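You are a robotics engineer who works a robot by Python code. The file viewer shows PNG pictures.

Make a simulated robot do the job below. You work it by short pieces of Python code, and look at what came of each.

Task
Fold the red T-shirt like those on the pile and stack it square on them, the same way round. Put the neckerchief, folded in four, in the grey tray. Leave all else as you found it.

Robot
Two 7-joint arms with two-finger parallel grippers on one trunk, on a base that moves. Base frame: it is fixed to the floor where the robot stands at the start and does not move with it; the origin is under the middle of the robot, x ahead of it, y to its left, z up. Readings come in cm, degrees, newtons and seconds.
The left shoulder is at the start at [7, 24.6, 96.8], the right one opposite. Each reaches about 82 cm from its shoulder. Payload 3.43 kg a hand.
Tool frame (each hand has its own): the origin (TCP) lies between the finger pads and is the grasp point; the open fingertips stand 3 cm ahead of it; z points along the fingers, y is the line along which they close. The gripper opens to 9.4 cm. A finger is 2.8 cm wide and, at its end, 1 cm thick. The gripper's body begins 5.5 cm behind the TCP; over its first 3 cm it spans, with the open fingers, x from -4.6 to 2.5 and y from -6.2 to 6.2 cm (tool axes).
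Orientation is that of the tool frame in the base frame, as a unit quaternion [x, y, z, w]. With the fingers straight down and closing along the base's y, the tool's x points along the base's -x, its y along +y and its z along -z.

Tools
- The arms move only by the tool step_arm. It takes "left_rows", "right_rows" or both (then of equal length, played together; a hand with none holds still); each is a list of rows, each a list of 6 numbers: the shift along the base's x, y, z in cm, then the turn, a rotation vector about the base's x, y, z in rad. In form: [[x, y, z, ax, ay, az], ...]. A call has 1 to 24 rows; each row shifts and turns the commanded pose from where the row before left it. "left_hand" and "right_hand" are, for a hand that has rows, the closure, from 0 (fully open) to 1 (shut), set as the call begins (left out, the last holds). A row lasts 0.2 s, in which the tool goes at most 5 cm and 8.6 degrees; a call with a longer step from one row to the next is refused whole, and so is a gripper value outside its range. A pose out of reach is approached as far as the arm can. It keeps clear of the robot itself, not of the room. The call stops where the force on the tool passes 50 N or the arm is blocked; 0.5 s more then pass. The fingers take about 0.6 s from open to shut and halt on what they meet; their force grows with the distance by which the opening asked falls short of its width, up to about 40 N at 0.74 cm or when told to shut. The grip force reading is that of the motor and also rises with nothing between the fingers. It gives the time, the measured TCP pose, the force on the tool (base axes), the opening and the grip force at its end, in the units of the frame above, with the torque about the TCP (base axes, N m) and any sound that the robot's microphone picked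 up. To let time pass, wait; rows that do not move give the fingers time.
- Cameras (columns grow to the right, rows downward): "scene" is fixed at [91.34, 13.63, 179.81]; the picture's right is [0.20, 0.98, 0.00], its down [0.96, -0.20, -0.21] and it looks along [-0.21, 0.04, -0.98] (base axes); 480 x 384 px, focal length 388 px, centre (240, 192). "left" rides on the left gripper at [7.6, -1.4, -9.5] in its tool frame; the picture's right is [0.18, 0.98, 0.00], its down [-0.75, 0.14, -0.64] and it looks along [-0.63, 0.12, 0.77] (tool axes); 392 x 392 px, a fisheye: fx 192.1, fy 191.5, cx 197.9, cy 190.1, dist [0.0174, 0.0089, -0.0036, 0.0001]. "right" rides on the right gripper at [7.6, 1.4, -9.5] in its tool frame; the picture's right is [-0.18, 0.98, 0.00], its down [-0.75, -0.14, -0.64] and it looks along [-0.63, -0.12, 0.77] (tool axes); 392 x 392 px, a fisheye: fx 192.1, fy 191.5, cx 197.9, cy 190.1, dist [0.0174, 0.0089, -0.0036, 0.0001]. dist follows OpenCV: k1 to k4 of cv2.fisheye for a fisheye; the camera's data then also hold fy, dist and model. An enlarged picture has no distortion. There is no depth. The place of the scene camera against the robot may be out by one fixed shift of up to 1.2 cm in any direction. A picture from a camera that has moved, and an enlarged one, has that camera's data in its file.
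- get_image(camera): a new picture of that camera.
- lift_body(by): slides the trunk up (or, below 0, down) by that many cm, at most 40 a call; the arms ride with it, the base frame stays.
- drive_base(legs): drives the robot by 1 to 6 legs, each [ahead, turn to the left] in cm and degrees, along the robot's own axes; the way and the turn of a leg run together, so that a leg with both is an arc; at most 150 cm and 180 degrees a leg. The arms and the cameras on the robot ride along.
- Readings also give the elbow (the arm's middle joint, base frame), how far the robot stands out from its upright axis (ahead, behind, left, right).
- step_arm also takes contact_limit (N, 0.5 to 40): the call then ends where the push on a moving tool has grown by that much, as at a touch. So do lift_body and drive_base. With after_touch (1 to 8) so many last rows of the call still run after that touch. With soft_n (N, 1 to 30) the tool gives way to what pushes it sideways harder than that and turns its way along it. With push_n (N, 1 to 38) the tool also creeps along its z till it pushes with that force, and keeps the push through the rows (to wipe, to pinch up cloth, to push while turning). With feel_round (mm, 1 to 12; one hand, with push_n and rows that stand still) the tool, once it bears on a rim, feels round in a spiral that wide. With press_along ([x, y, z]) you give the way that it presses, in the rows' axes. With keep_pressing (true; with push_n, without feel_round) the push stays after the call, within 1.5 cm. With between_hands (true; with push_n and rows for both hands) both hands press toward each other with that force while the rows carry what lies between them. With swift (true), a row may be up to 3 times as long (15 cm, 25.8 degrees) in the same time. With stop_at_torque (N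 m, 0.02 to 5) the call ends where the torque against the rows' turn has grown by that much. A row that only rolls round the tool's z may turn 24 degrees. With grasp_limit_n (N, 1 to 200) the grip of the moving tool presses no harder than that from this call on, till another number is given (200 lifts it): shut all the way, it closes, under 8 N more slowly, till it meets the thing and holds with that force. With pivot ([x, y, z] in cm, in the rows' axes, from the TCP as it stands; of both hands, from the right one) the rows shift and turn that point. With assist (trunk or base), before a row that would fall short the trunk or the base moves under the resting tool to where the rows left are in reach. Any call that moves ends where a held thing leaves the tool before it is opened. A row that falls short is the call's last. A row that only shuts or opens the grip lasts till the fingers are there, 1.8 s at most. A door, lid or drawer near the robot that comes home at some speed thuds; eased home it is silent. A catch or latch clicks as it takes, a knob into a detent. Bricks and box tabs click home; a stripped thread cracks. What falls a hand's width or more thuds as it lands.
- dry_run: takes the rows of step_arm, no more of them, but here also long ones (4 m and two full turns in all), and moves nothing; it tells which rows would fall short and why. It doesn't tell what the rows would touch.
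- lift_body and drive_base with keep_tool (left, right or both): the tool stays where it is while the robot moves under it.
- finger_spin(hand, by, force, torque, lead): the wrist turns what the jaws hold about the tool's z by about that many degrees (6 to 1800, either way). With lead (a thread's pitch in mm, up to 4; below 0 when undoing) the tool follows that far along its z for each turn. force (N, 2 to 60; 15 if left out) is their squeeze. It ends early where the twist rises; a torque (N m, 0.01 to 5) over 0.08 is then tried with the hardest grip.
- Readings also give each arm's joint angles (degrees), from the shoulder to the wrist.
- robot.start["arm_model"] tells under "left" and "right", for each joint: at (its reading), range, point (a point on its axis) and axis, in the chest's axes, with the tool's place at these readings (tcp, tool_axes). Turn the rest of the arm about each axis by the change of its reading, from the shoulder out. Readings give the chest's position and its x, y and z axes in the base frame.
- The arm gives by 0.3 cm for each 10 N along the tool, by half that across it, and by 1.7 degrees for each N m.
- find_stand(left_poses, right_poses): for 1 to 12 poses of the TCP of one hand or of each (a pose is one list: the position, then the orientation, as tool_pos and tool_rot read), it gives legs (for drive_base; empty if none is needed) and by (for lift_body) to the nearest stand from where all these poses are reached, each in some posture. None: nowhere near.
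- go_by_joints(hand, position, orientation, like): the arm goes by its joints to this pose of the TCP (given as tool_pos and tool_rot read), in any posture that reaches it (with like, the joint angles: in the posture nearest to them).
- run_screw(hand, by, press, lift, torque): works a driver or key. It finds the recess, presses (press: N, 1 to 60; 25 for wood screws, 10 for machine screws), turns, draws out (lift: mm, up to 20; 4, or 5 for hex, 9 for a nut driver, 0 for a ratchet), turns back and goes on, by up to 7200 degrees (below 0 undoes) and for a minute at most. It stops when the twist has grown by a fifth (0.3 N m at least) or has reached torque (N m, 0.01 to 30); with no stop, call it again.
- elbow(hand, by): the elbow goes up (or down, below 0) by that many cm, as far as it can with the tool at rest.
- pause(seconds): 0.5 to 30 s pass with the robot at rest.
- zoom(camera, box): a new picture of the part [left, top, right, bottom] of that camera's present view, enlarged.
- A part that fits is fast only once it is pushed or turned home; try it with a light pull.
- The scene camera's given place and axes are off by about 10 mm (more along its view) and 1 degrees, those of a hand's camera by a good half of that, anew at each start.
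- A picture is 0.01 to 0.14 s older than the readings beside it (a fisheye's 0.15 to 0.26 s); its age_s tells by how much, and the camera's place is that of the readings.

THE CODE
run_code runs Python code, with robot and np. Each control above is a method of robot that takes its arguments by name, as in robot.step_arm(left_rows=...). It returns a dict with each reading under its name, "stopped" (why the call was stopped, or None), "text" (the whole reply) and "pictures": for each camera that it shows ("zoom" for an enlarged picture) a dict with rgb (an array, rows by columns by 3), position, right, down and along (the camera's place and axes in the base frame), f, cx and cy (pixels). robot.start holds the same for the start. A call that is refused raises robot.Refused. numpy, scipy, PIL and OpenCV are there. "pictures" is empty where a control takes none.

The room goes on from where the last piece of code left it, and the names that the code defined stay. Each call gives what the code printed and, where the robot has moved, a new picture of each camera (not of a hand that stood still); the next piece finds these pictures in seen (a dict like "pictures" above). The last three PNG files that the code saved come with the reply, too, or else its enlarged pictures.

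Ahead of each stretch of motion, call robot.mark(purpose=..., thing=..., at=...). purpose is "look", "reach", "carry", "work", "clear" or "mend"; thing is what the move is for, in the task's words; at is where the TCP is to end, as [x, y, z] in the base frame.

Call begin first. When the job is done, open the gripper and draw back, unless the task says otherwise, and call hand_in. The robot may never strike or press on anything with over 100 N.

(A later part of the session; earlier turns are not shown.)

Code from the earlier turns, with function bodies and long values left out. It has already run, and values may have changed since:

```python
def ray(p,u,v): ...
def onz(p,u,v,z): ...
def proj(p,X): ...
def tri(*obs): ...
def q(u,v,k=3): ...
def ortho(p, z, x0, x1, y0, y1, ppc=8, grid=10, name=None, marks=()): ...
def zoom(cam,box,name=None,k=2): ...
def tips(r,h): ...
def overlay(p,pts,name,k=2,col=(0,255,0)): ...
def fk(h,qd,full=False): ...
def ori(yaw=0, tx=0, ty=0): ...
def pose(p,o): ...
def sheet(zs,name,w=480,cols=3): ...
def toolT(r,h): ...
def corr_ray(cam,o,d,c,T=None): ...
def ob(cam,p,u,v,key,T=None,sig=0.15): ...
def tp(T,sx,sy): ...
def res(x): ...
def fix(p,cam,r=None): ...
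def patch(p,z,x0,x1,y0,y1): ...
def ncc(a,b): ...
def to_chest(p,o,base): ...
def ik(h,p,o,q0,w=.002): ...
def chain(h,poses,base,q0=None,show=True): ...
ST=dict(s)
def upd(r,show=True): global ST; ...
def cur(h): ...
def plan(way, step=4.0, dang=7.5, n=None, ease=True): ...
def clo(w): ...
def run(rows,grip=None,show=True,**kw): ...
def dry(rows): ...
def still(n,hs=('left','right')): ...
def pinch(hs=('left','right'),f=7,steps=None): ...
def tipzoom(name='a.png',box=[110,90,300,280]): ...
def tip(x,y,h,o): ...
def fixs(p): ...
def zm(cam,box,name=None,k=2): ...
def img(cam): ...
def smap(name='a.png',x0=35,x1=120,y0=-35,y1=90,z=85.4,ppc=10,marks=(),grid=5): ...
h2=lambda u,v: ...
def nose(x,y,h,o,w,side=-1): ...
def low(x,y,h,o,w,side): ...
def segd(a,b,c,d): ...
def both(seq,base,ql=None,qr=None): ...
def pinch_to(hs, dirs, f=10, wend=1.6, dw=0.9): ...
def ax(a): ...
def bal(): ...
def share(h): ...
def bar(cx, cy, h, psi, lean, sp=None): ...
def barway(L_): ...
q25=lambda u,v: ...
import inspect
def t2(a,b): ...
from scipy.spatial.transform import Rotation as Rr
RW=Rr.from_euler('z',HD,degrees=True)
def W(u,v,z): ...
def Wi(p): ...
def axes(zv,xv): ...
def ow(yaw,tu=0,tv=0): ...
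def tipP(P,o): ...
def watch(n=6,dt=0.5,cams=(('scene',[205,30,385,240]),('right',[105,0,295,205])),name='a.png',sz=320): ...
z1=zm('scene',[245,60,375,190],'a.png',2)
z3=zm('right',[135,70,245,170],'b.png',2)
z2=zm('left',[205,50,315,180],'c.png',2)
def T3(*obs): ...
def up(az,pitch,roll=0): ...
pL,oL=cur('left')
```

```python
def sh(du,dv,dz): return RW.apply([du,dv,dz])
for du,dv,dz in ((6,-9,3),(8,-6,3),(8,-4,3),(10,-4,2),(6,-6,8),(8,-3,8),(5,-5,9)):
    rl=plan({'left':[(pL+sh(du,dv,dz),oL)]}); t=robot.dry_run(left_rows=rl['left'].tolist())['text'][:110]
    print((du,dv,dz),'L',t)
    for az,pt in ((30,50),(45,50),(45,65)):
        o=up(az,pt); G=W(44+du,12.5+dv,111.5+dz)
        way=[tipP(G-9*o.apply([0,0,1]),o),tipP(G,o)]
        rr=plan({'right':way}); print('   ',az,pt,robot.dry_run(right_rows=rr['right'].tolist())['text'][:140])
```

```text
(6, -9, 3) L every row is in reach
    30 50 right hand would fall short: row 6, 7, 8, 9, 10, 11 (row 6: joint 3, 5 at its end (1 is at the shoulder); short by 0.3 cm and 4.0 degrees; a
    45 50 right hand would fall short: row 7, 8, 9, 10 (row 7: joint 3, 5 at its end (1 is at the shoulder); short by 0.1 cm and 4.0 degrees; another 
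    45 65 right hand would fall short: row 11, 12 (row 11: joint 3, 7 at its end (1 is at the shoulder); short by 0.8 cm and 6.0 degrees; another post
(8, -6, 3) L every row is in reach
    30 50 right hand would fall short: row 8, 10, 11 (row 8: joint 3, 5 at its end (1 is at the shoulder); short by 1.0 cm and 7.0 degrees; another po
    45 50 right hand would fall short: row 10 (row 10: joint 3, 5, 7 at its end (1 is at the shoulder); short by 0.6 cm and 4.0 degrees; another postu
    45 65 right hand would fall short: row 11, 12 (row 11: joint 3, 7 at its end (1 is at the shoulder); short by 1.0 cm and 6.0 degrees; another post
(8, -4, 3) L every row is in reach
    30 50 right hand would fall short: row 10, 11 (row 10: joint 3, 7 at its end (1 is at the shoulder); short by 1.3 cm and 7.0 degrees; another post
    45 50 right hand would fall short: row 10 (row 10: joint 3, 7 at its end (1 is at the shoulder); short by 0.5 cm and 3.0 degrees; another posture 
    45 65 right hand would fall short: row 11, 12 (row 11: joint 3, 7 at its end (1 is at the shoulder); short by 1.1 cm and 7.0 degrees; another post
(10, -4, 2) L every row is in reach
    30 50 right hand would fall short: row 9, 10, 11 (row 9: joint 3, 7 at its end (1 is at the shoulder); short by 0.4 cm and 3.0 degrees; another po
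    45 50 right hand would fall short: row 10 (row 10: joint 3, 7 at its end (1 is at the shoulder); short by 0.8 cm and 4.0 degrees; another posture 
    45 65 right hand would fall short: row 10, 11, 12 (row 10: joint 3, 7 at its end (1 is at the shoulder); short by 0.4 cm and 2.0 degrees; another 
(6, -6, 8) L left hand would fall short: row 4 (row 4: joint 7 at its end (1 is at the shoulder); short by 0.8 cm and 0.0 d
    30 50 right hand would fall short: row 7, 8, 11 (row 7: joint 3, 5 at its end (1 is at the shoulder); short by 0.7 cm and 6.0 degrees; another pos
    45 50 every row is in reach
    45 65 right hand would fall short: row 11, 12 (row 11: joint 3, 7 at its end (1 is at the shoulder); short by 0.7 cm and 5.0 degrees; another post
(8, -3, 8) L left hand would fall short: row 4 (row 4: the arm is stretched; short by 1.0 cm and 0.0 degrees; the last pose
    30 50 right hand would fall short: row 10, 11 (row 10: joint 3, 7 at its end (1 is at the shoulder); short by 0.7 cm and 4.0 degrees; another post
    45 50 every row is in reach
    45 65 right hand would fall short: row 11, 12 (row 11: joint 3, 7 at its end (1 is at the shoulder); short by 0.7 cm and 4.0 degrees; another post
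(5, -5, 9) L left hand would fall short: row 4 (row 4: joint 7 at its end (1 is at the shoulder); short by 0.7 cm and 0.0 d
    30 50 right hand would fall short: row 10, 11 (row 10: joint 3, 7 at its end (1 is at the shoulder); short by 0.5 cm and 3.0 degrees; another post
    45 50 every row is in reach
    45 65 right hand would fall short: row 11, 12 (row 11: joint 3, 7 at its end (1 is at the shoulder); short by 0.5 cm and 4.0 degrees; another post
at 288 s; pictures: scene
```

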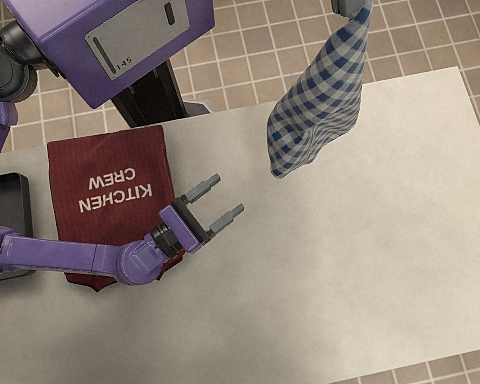

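```python
oG=up(90,8)
G=W(48.9,9.8,105.3)
way=[tipP(G-8*oG.apply([0,0,1]),oG),tipP(G,oG)]
rows=plan({'right':way},step=2.5); d=dry(rows)
if 'every row' in d['text']:
    robot.mark(purpose='reach',thing='neckerchief',at=list(np.round(way[-1][0],1)))
    r=run(rows,grip={'right':5.0})
    z1=zm('scene',[215,60,375,230],'a.png',2)
    z3=zm('right',[105,40,295,235],'b.png',2)
```

```text
8 rows: every row is in reach
t 289.9 stopped None base [33.24, -1.39, 26.0] chest [33.36, -1.34, 118.79]
  left [66.49, 29.53, 145.55] z [ 0.45  0.22 -0.87] y [-0.78 -0.38 -0.5 ] F [2.7, 1.4, -1.8] w 0.16 gf 40.1 q [167.8, 24.7, 60.8, 78.3, -9.1, -116.2, 172.5] el [30.8, 35.8, 145.3]
  right [74.18, 26.18, 104.96] z [-0.43  0.89  0.14] y [ 0.9   0.44 -0.  ] F [-2.2, -4.4, 3.5] w 4.95 gf 0.1 q [46.5, 31.9, 117.3, 95.4, 142.1, 42.3, -105.6] el [74.1, -23.2, 101.9]
at 290 s; pictures: scene, right, a.png, b.png
```

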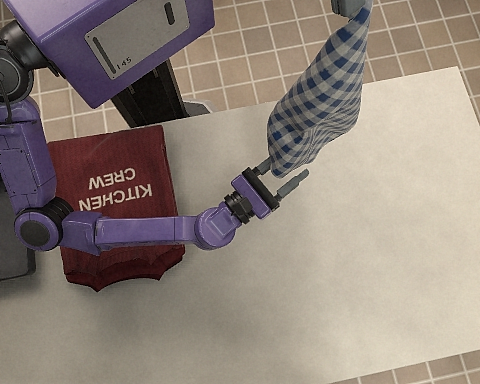

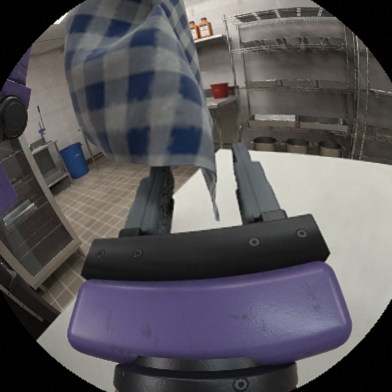

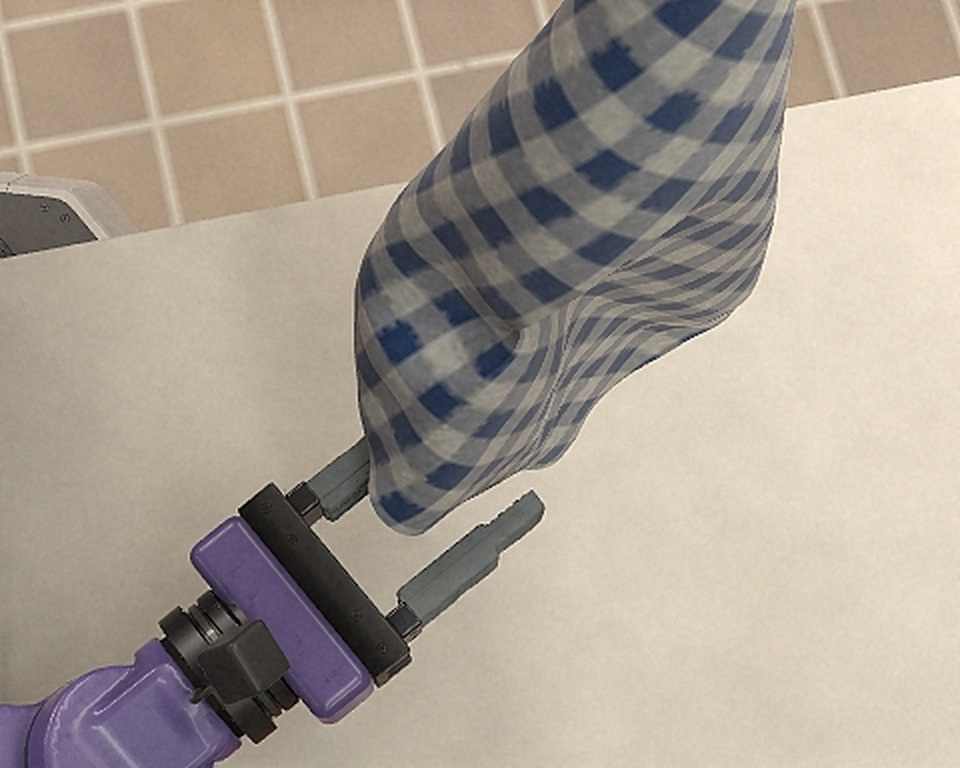

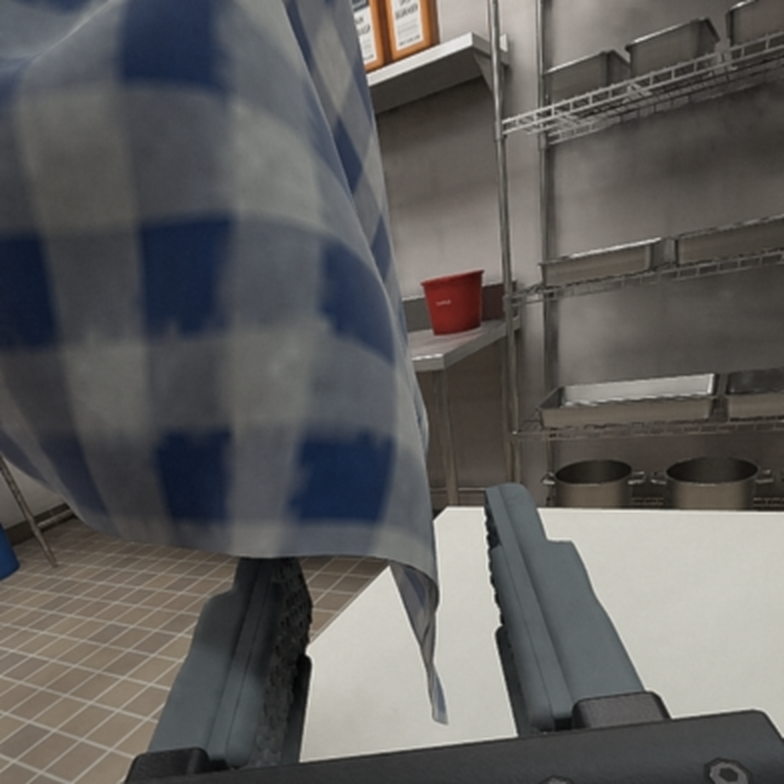

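```python
from scipy.spatial.transform import Slerp
def sl(a,b,f): return Slerp([0,1],Rr.concatenate([a,b]))(f)
def tp(h): p,o=cur(h); return p+3*o.apply([0,0,1])
TLs,TRs=tp('left'),tp('right'); oL0,oR0=cur('left')[1],cur('right')[1]
TLe,TRe=np.array([81,51,121.]),np.array([81,13,121.])
oLe,oRe=ori(90,20,-30),ori(-90,10,5)
def swing(TLs,TRs,TLe,TRe,oL0,oR0,oLe,oRe,n=6):
    d0,d1=TLs-TRs,TLe-TRe; l0,l1=np.linalg.norm(d0),np.linalg.norm(d1)
    ax=np.cross(d0,d1); ang=np.arctan2(np.linalg.norm(ax),d0@d1); ax/=np.linalg.norm(ax)
    wl,wr=[],[]
    for f in np.linspace(0,1,n+1)[1:]:
        c=(TLs+TRs)/2*(1-f)+(TLe+TRe)/2*f; d=Rr.from_rotvec(ax*ang*f).apply(d0/l0)*(l0+(l1-l0)*f)
        wl.append(tipP(c+d/2,sl(oL0,oLe,f))); wr.append(tipP(c-d/2,sl(oR0,oRe,f)))
    return {'left':wl,'right':wr}
way=swing(TLs,TRs,TLe,TRe,oL0,oR0,oLe,oRe)
rows=plan(way,step=3.0); d=dry(rows)
if 'every row' in d['text']:
    robot.mark(purpose='reach',thing='neckerchief',at=list(np.round(cur('right')[0],1)))
    r=run(still(4,('right',)),grip={'right':0})
    if ST['right_grip_width']>0.04:
        robot.mark(purpose='work',thing='neckerchief',at=list(np.round(way['right'][-1][0],1)))
        r=run(rows)
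        z1=zm('scene',[170,20,480,300],'a.png',2)
```

```text
15 rows: every row is in reach
t 291.2 stopped None base [33.24, -1.39, 26.0] chest [33.36, -1.33, 118.79]
  left [66.48, 29.55, 145.56] z [ 0.45  0.22 -0.87] y [-0.78 -0.38 -0.5 ] F [2.6, 1.3, -2.0] w 0.16 gf 39.9 q [167.8, 24.7, 60.8, 78.3, -9.1, -116.2, 172.5] el [30.8, 35.8, 145.3]
  right [74.2, 26.19, 104.93] z [-0.43  0.89  0.14] y [ 0.9   0.44 -0.  ] F [-2.4, -4.0, 3.2] w 0.59 gf 39.8 q [46.5, 31.9, 117.2, 95.3, 142.1, 42.3, -105.6] el [74.1, -23.2, 101.9]
t 295.3 stopped None base [33.24, -1.4, 26.0] chest [33.34, -1.32, 118.79]
  left [79.98, 52.43, 123.47] z [ 0.33 -0.49 -0.81] y [-0.94 -0.09 -0.33] F [-0.6, -1.0, -0.4] w 0.16 gf 40.4 q [113.9, 25.7, 70.3, 25.1, 6.7, -123.6, 113.0] el [47.0, 44.1, 128.9]
  right [80.48, 12.77, 123.94] z [ 0.17  0.09 -0.98] y [ 0.98 -0.    0.17] F [0.2, -0.1, 0.0] w 0.62 gf 40.3 q [138.8, 27.5, 69.5, 92.5, 89.0, 106.3, -39.5] el [72.0, -21.8, 138.4]
at 296 s; pictures: scene, right, left, a.png
```

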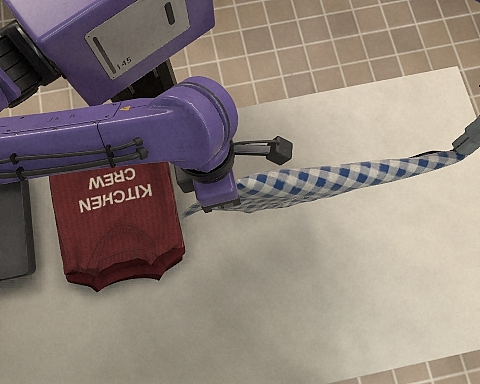

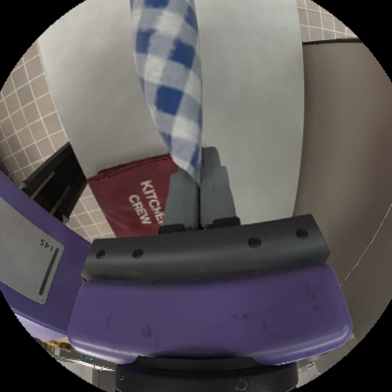

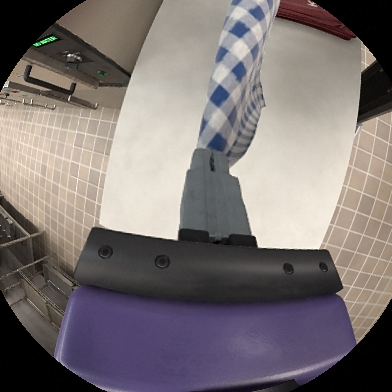

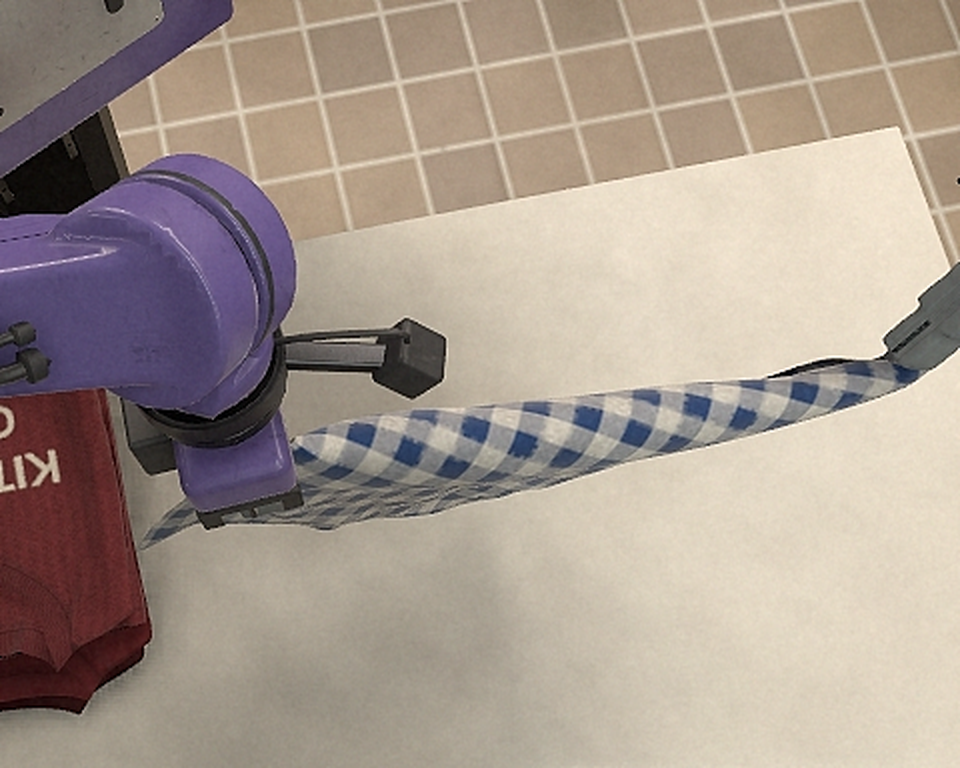

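```python
upd(robot.pause(seconds=1.5),False)
z1=zm('scene',[175,120,395,260],'a.png',2)
z2=zm('left',[180,0,300,180],'b.png',2)
z3=zm('scene',[410,110,480,190],'c.png',2)
```

```text
at 298 s; pictures: scene, a.png, b.png, c.png
```

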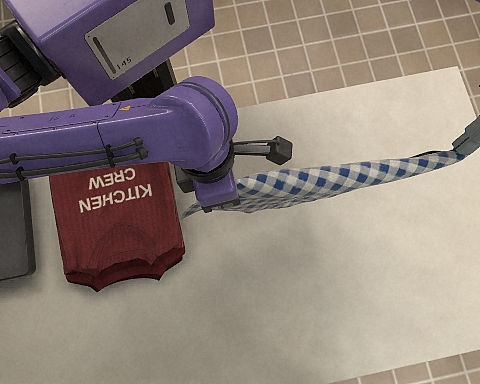

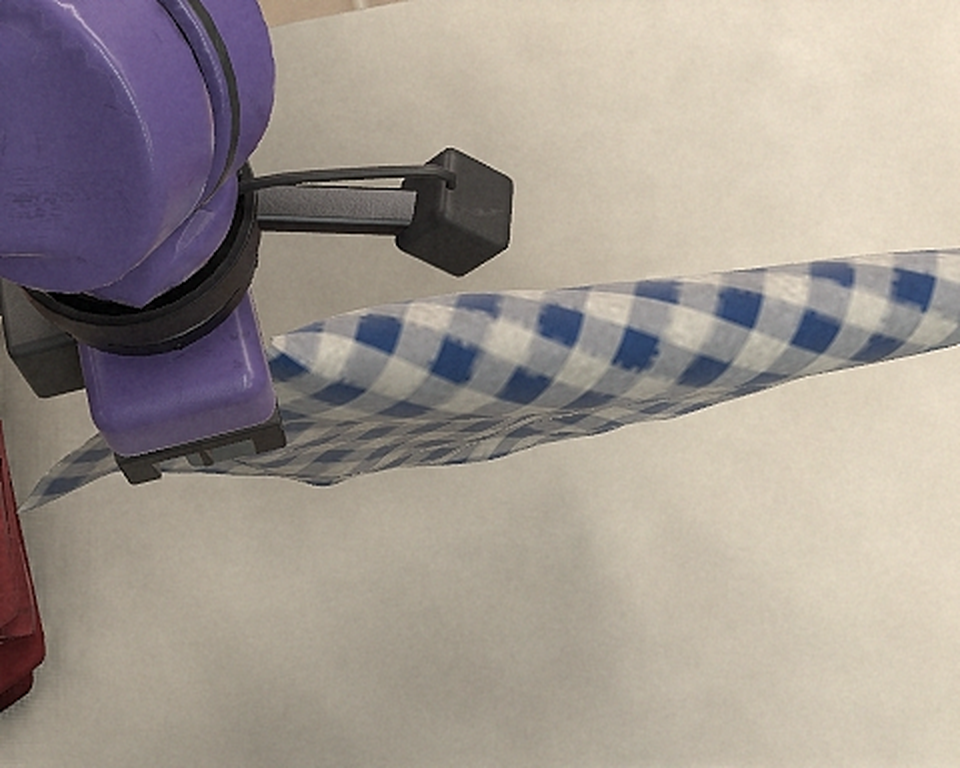

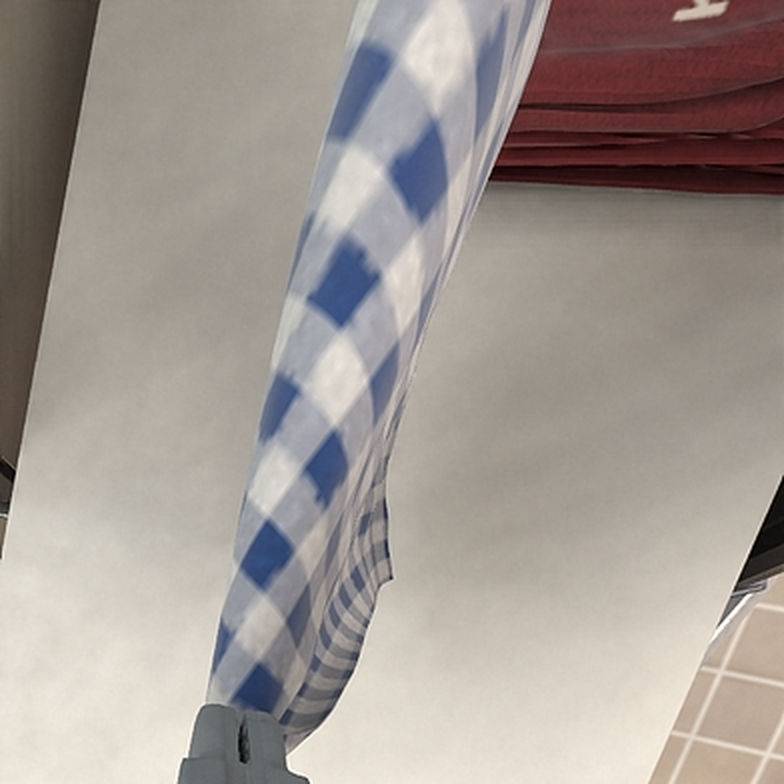

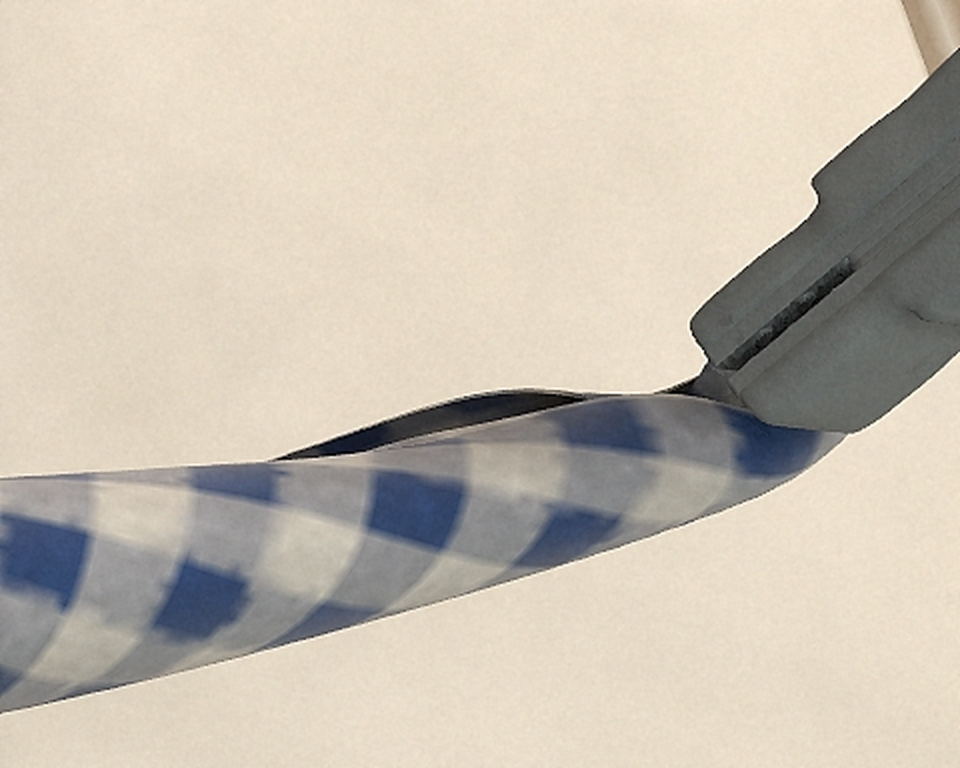

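```python
for z in (86,88,90,92,94,96):
    X=onz(z2,*h2(392,580),z); print(z,np.round(X,1),round(np.linalg.norm(X-tp('left')),1),round(np.linalg.norm(X-tp('right')),1), np.round(2*np.array(proj(z1,X))))
for z in (108,110,112,114): 
    X=onz(z1,*h2(22,512),z); print('D',np.round(X,1),round(np.linalg.norm(X-tp('right')),1),round(np.linalg.norm(X-tp('left')),1))
print(tp('left'),tp('right'))
```

```text
86 [76.9 32.7 86. ] 39.7 40.3 [557. 420.]
88 [76.9 33.4 88. ] 37.6 39.0 [576. 411.]
90 [77.  34.1 90. ] 35.5 37.7 [595. 401.]
92 [77.1 34.9 92. ] 33.4 36.5 [615. 391.]
94 [77.1 35.6 94. ] 31.3 35.4 [637. 381.]
96 [77.2 36.3 96. ] 29.2 34.3 [659. 370.]
D [ 79.9   4.9 108. ] 15.3 47.8
D [ 80.3   5.2 110. ] 13.5 47.1
D [ 80.7   5.4 112. ] 11.8 46.4
D [ 81.    5.7 114. ] 10.1 45.8
[ 80.99096237  50.96891021 121.01644731] [ 81.01800411  13.04811178 120.96724826]
at 298 s; pictures: none, as the robot has not moved
```

```python
oLe,oRe=cur('left')[1],cur('right')[1]
path=[(79.5,114.7),(74,113.6),(53.5,95.5)]
way={'left':[tipP([x,51,z],sl(oLe,ori(90,15,-30),f)) for (x,z),f in zip(path,(0.1,0.3,1))],
     'right':[tipP([x,13.2,z],sl(oRe,ori(-90,0,5),f)) for (x,z),f in zip(path,(0.1,0.3,1))]}
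rows=plan(way,step=2.5); d=dry(rows)
if 'every row' in d['text']:
    robot.mark(purpose='work',thing='neckerchief',at=list(np.round(way['right'][-1][0],1)))
    r=run(rows)
    smap('a.png',45,100,-5,70,85.2,12)
```

```text
18 rows: every row is in reach
t 301.7 stopped None base [33.24, -1.39, 26.0] chest [33.34, -1.31, 118.76]
  left [52.73, 52.44, 97.99] z [ 0.25 -0.49 -0.83] y [-0.97 -0.06 -0.25] F [-0.2, -1.0, -0.3] w 0.16 gf 40.1 q [117.8, 94.4, 55.7, 104.9, -31.9, -94.3, 97.9] el [16.7, 50.3, 117.4]
  right [53.42, 12.88, 98.47] z [ 0.    0.08 -1.  ] y [ 1. -0.  0.] F [0.4, -0.1, 0.1] w 0.62 gf 39.9 q [117.1, 9.5, 73.3, 130.6, 79.7, 72.4, 32.4] el [74.9, -10.5, 131.2]
at 302 s; pictures: scene, right, left, a.png
```

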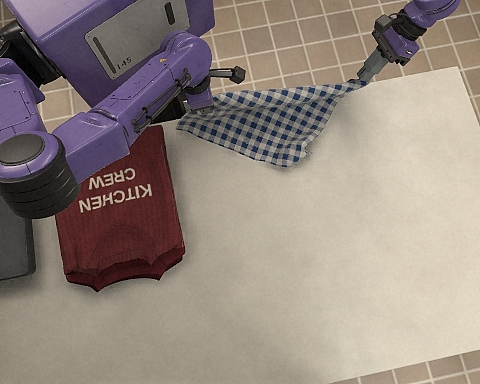

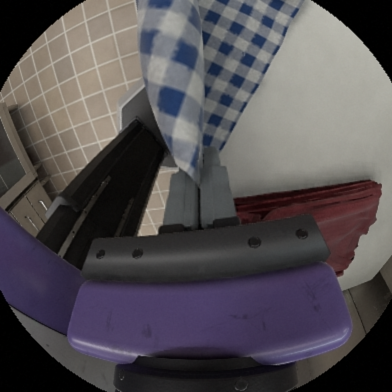

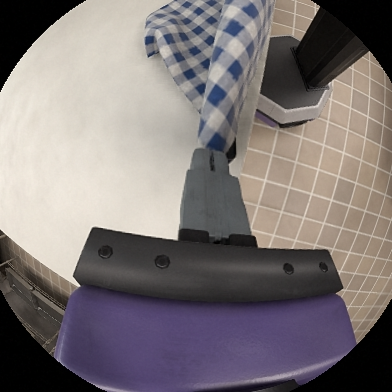

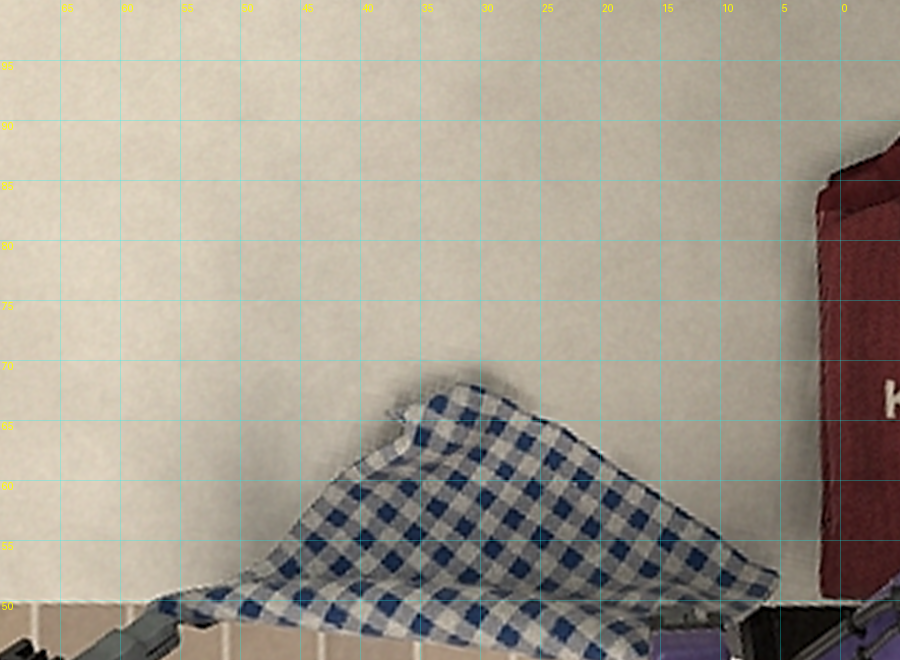

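```python
z1=zm('scene',[255,110,345,185],'a.png',2)
z2=zm('left',[125,0,225,110],'b.png',2)
z3=zm('right',[180,0,330,160],'c.png',2)
```

```text
at 302 s; pictures: a.png, b.png, c.png
```

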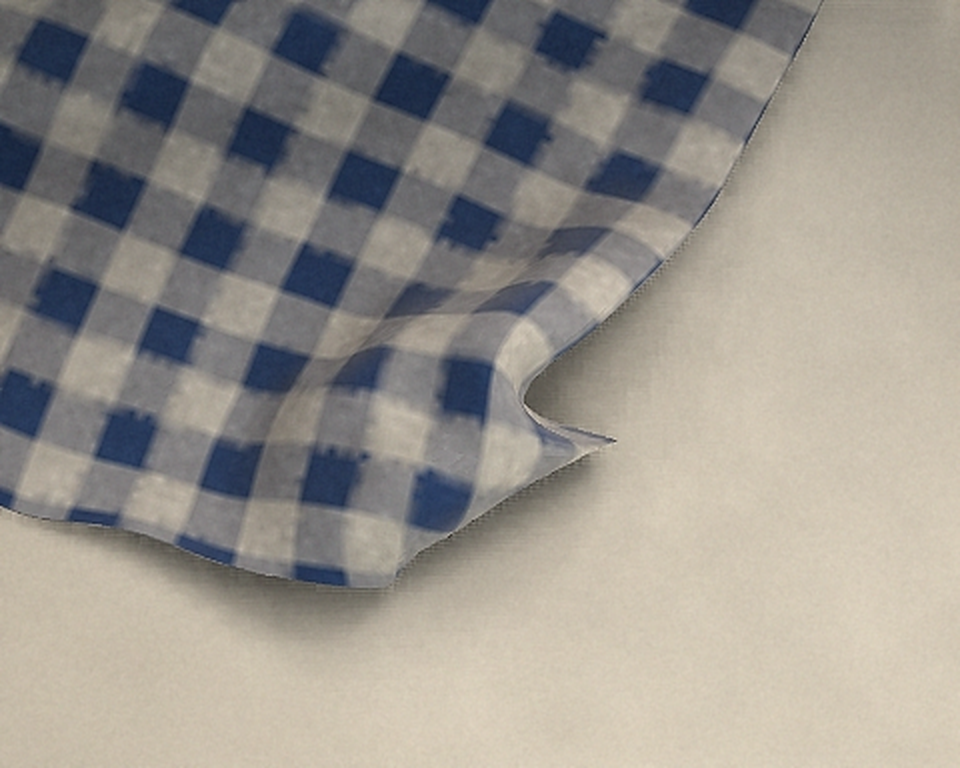

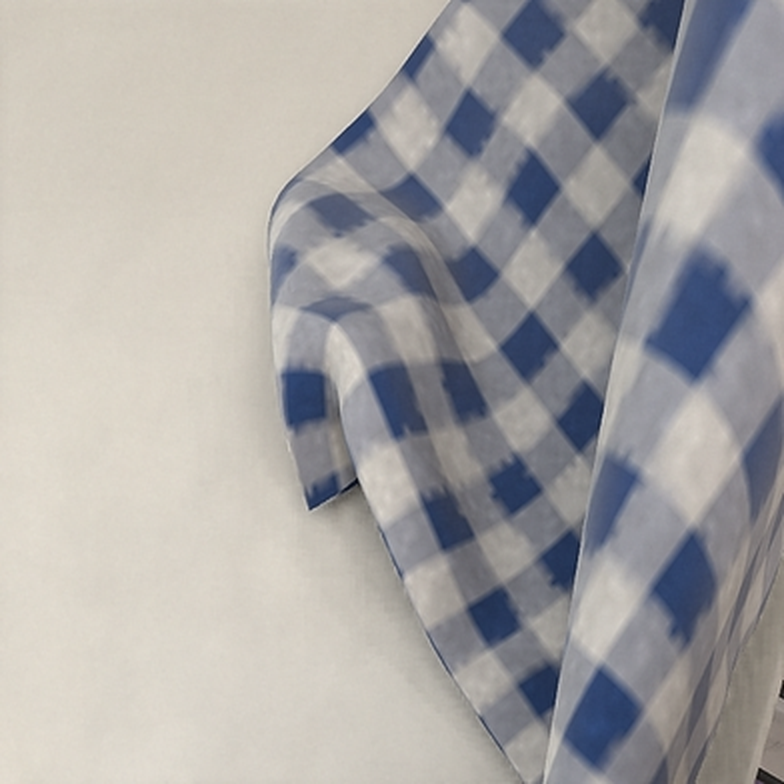

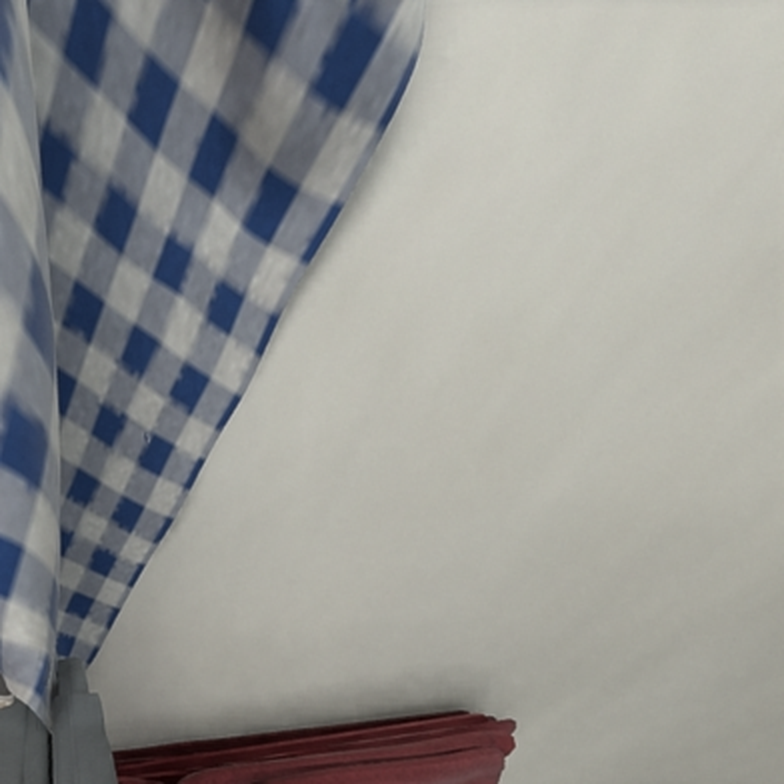

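```python
def T4(*obs):
    X,e=tri(*[(p,*h2(*uv)) for p,uv in obs]); return np.round(X,1),e
print('tip',T4((z1,(617,440)),(z2,(311,510))))
for nm,a,b in [('sq1',(465,387),(340,308)),('sq2',(440,500),(280,265)),('sq3',(333,478),(340,213)),('sq4',(520,298),(395,400)),('sq5',(578,240),(448,517)),('sq6',(620,175),(493,615)),('sq7',(470,222),(515,485)),('sq8',(318,276),(527,343)),('sq9',(365,368),(410,272)),('sq10',(415,297),(462,393)),('sq11',(275,367),(475,272)),('sq12',(232,468),(408,198))]:
    print(nm,T4((z1,a),(z2,b)))
for z in (85.3,86,87): print(z,[np.round(onz(z1,*h2(*uv),z),1) for uv in [(617,440),(525,400),(395,585),(470,520)]], np.round(onz(z2,*h2(311,510),z),1), np.round(onz(z2,*h2(357,483),z),1),np.round(onz(z2,*h2(305,397),z),1))
```

```text
tip (array([66.1, 37.8, 86.6]), [0.22, 0.22])
sq1 (array([64.7, 34. , 89. ]), [0.2, 0.2])
sq2 (array([67.1, 32.7, 88.5]), [0.31, 0.31])
sq3 (array([66. , 30.6, 87.7]), [0.19, 0.19])
sq4 (array([62.8, 35.9, 88.8]), [0.17, 0.17])
sq5 (array([61.1, 37.9, 87.5]), [0.21, 0.21])
sq6 (array([59.4, 39.7, 86.4]), [0.06, 0.06])
sq7 (array([59.7, 35.8, 86.1]), [0.11, 0.11])
sq8 (array([60.3, 31.8, 85.9]), [0.11, 0.11])
sq9 (array([63.4, 32. , 87.9]), [0.17, 0.17])
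sq10 (array([61.6, 33.9, 86.7]), [0.04, 0.04])
sq11 (array([62.3, 30.2, 86. ]), [0.17, 0.17])
sq12 (array([64.8, 28.5, 86.2]), [0.13, 0.13])
85.3 [array([65.9, 38.3, 85.3]), array([64.4, 36.3, 85.3]), array([68.4, 32. , 85.3]), array([67.1, 34.2, 85.3])] [66.8 36.9 85.3] [65.3 35.9 85.3] [67.6 33.5 85.3]
86 [array([66.1, 38.1, 86. ]), array([64.6, 36.1, 86. ]), array([68.6, 31.9, 86. ]), array([67.3, 34.1, 86. ])] [66.3 37.3 86. ] [64.9 36.3 86. ] [67.2 34.  86. ]
87 [array([66.4, 37.8, 87. ]), array([64.9, 35.9, 87. ]), array([68.8, 31.7, 87. ]), array([67.6, 33.8, 87. ])] [65.7 37.8 87. ] [64.3 36.9 87. ] [66.5 34.7 87. ]
at 302 s; pictures: none, as the robot has not moved
```

```python
z1=zm('scene',[272,130,327,175],'a.png',2)
z2=zm('left',[135,5,190,70],'b.png',2)
```

```text
at 302 s; pictures: a.png, b.png
```

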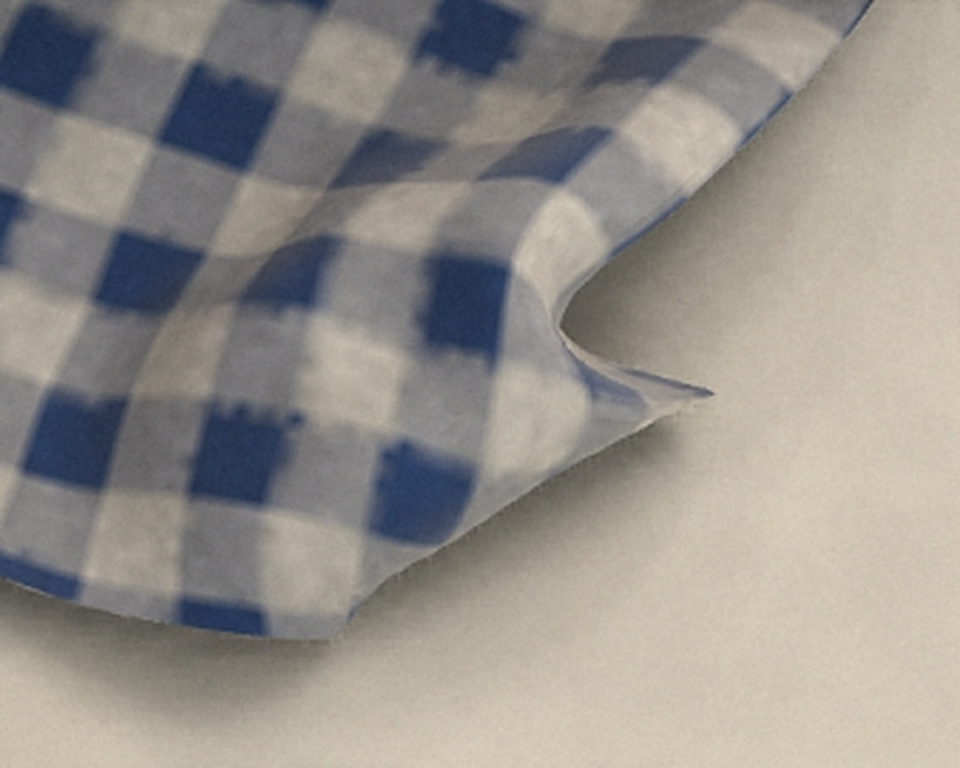

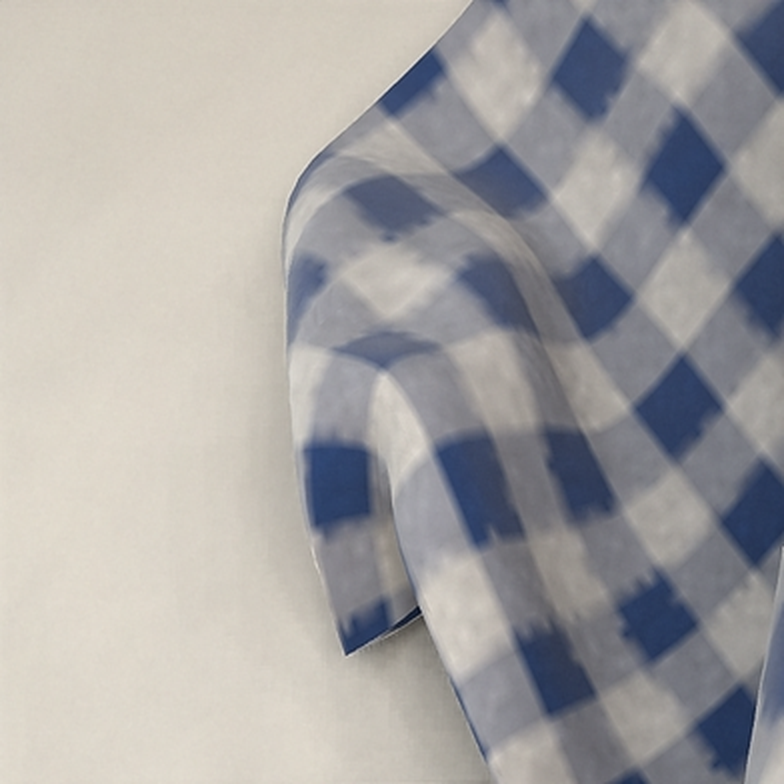

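```python
oA=ori(-70,-3,10)
w1=[tipP([59.5,14.5,91],ori(-88,0,5))]
rows1=plan({'right':w1},step=3); 
w2=[tipP([61,18,97],ori(-84,0,6)),tipP([65.5,34,95],oA),tipP([66.2,37,93],oA)]
full=plan({'right':w1+w2+[tipP([66.4,37.2,85.3],oA)]}); d=dry(full)
if 'every row' in d['text']:
    robot.mark(purpose='clear',thing='neckerchief',at=list(np.round(w1[-1][0],1)))
    r=run(rows1,show=False)
    r=run(still(2,('right',)),grip={'right':3.4},show=False)
    robot.mark(purpose='reach',thing='neckerchief',at=list(np.round(w2[-1][0],1)))
    r=run(plan({'right':w2}))
    z1=zm('scene',[235,80,375,195],'a.png',2)
    z3=zm('right',[110,70,290,230],'b.png',2)
    z2=zm('left',[115,0,235,120],'c.png',2)
```

```text
12 rows: every row is in reach
t 306.9 stopped None base [33.24, -1.4, 26.0] chest [33.34, -1.33, 118.75]
  left [52.75, 52.45, 98.01] z [ 0.25 -0.5  -0.83] y [-0.97 -0.06 -0.25] F [-0.9, -0.2, 0.0] w 0.16 gf 40.7 q [117.8, 94.1, 55.7, 104.5, -31.3, -94.5, 97.8] el [16.8, 50.4, 117.4]
  right [66.31, 36.49, 96.06] z [-0.05  0.17 -0.98] y [0.94 0.34 0.01] F [0.7, -0.8, 0.5] w 3.39 gf 0.1 q [100.5, -15.0, 69.6, 63.3, 90.2, 75.9, -31.7] el [70.2, 0.8, 122.7]
at 307 s; pictures: scene, right, a.png, b.png, c.png
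```

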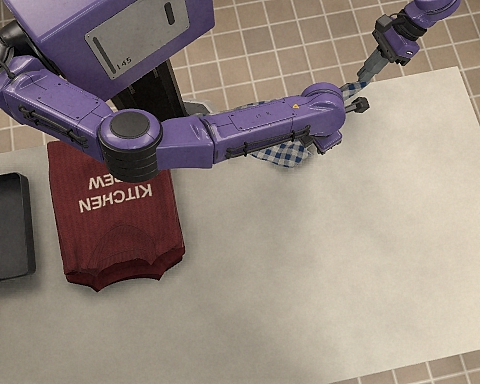

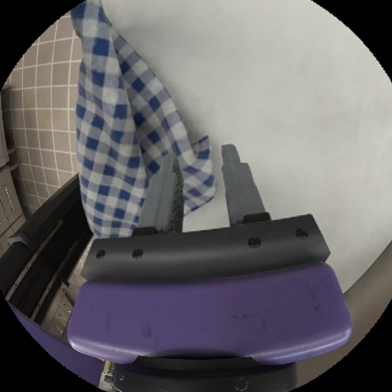

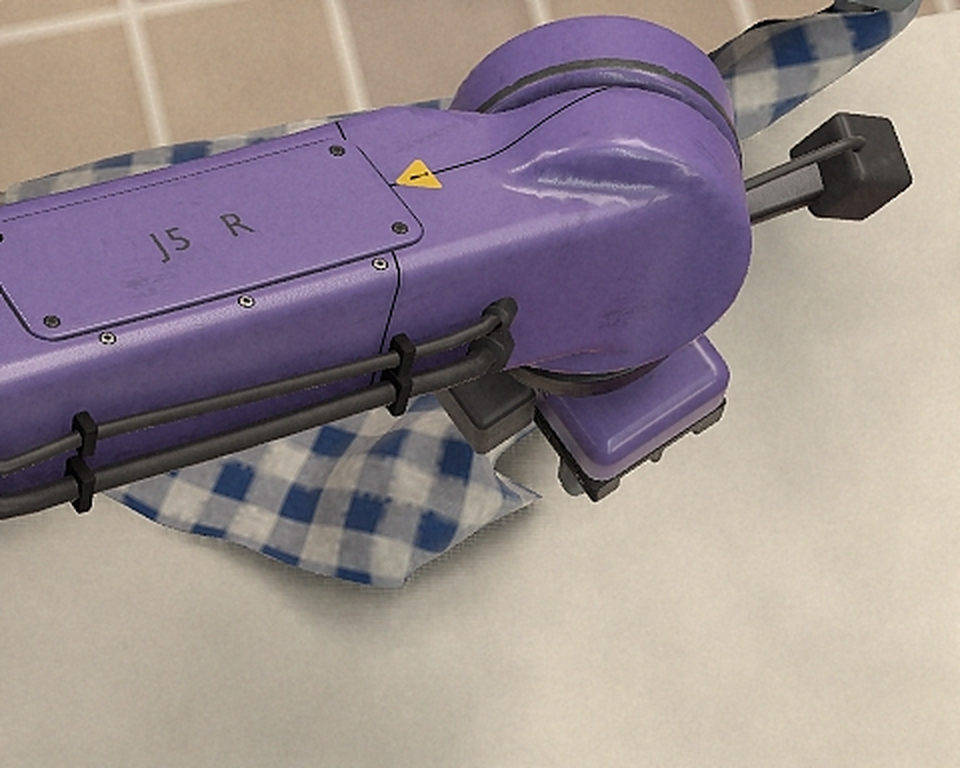

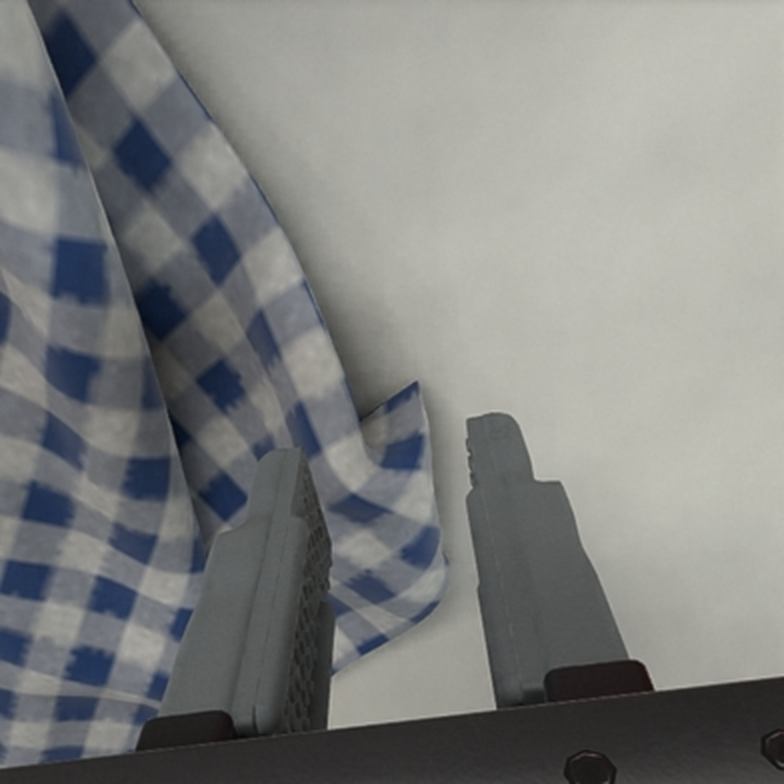

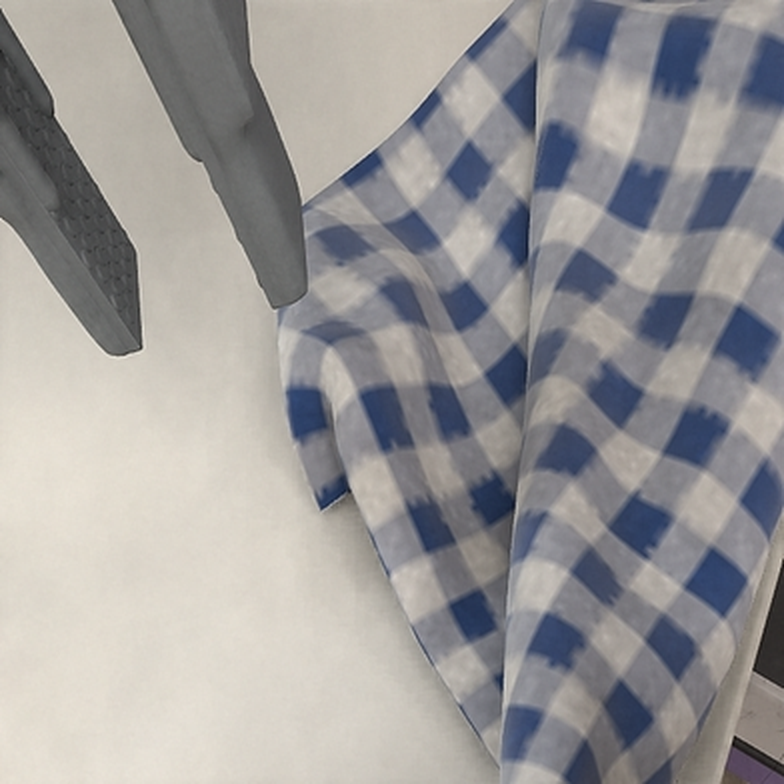

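```python
z3=zm('right',[168,118,232,218],'b.png',2)
z2=zm('left',[135,5,190,70],'c.png',2)
z1=zm('scene',[272,130,327,175],'a.png',2)
```

```text
at 307 s; pictures: b.png, c.png, a.png
```

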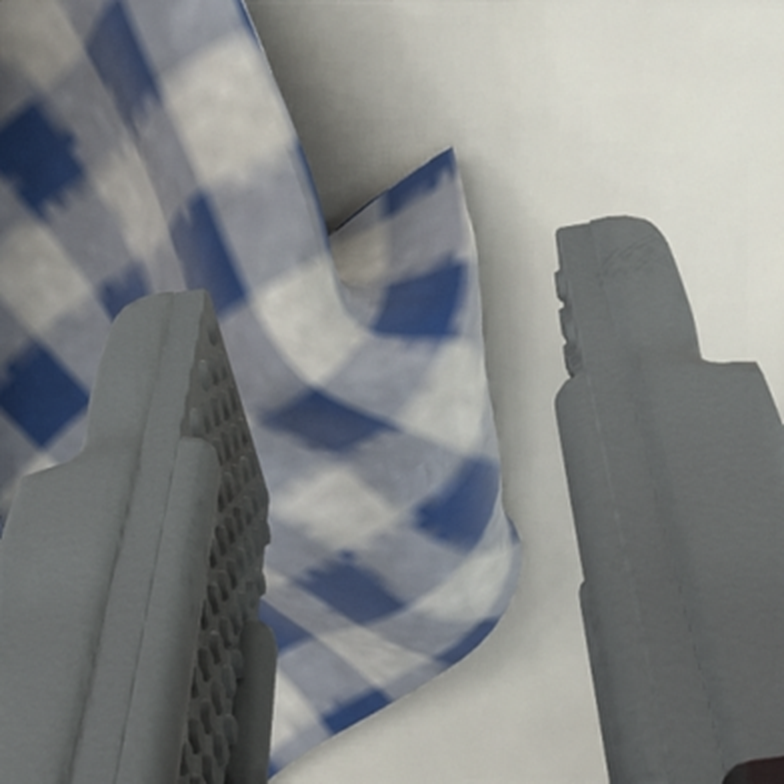

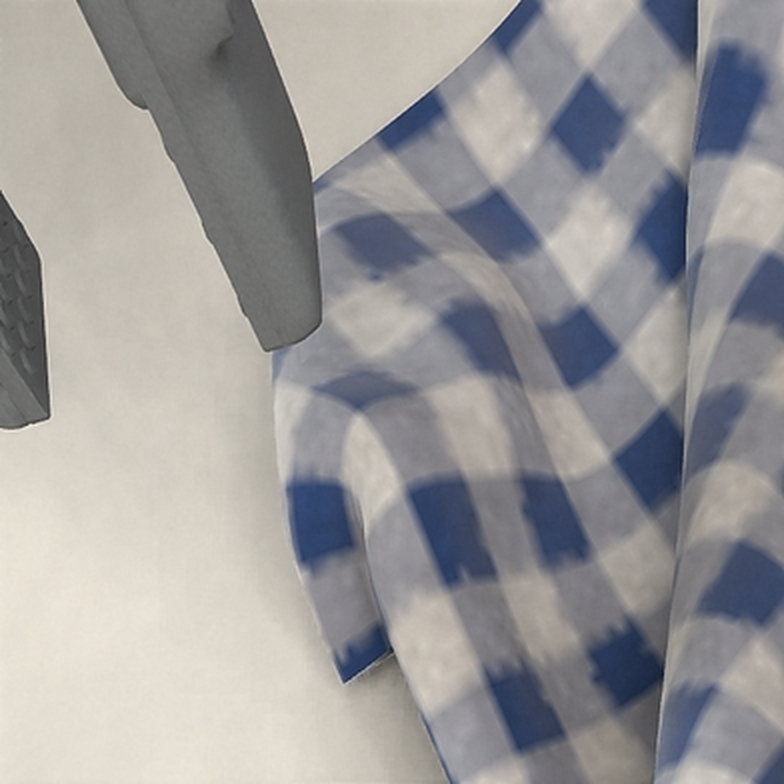

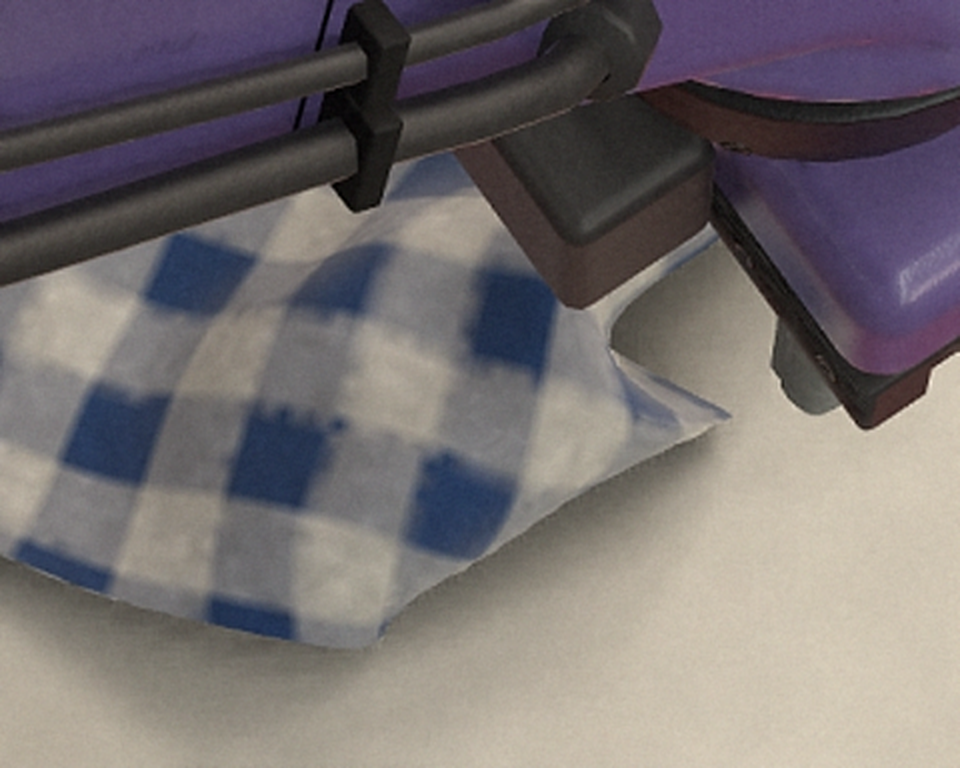

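```python
print('tip',T4((z3,(452,148)),(z2,(343,683)),(z1,(733,415))),T4((z3,(452,148)),(z2,(343,683))),T4((z3,(452,148)),(z1,(733,415))))
print('dk',T4((z3,(420,303)),(z2,(320,520)),(z1,(650,410))),T4((z3,(420,303)),(z2,(320,520))))
print('sq1',T4((z3,(325,420)),(z2,(365,388)),(z1,(515,322))),T4((z3,(325,420)),(z1,(515,322))))
print('sq2',T4((z3,(462,505)),(z1,(462,505))))
print('sq4',T4((z3,(205,255)),(z2,(455,530))))
print('edge',T4((z3,(335,230)),(z2,(385,657))))
print('fold',np.round(onz(z3,*h2(330,235),88.3),1),np.round(onz(z3,*h2(295,140),88),1),np.round(onz(z3,*h2(350,310),88.3),1))
```

```text
tip (array([66.5, 37.9, 86.3]), [0.21, 0.24, 0.25]) (array([66.7, 37.6, 85.7]), [0.04, 0.04]) (array([66.7, 38. , 87. ]), [0.09, 0.09])
dk (array([66.5, 36.2, 88.1]), [0.15, 0.34, 0.44]) (array([66.5, 35.8, 87.7]), [0.07, 0.07])
sq1 (array([65.3, 34.5, 89.1]), [0.15, 0.26, 0.19]) (array([65.4, 34.6, 89.4]), [0.01, 0.01])
sq2 (array([67.7, 33.4, 88.7]), [0.09, 0.09])
sq4 (array([63.4, 36. , 88.1]), [0.16, 0.16])
edge (array([65.4, 36.7, 86.2]), [0.46, 0.46])
fold [65.1 36.8 88.3] [64.5 37.9 88. ] [65.5 35.8 88.3]
at 307 s; pictures: none, as the robot has not moved
```

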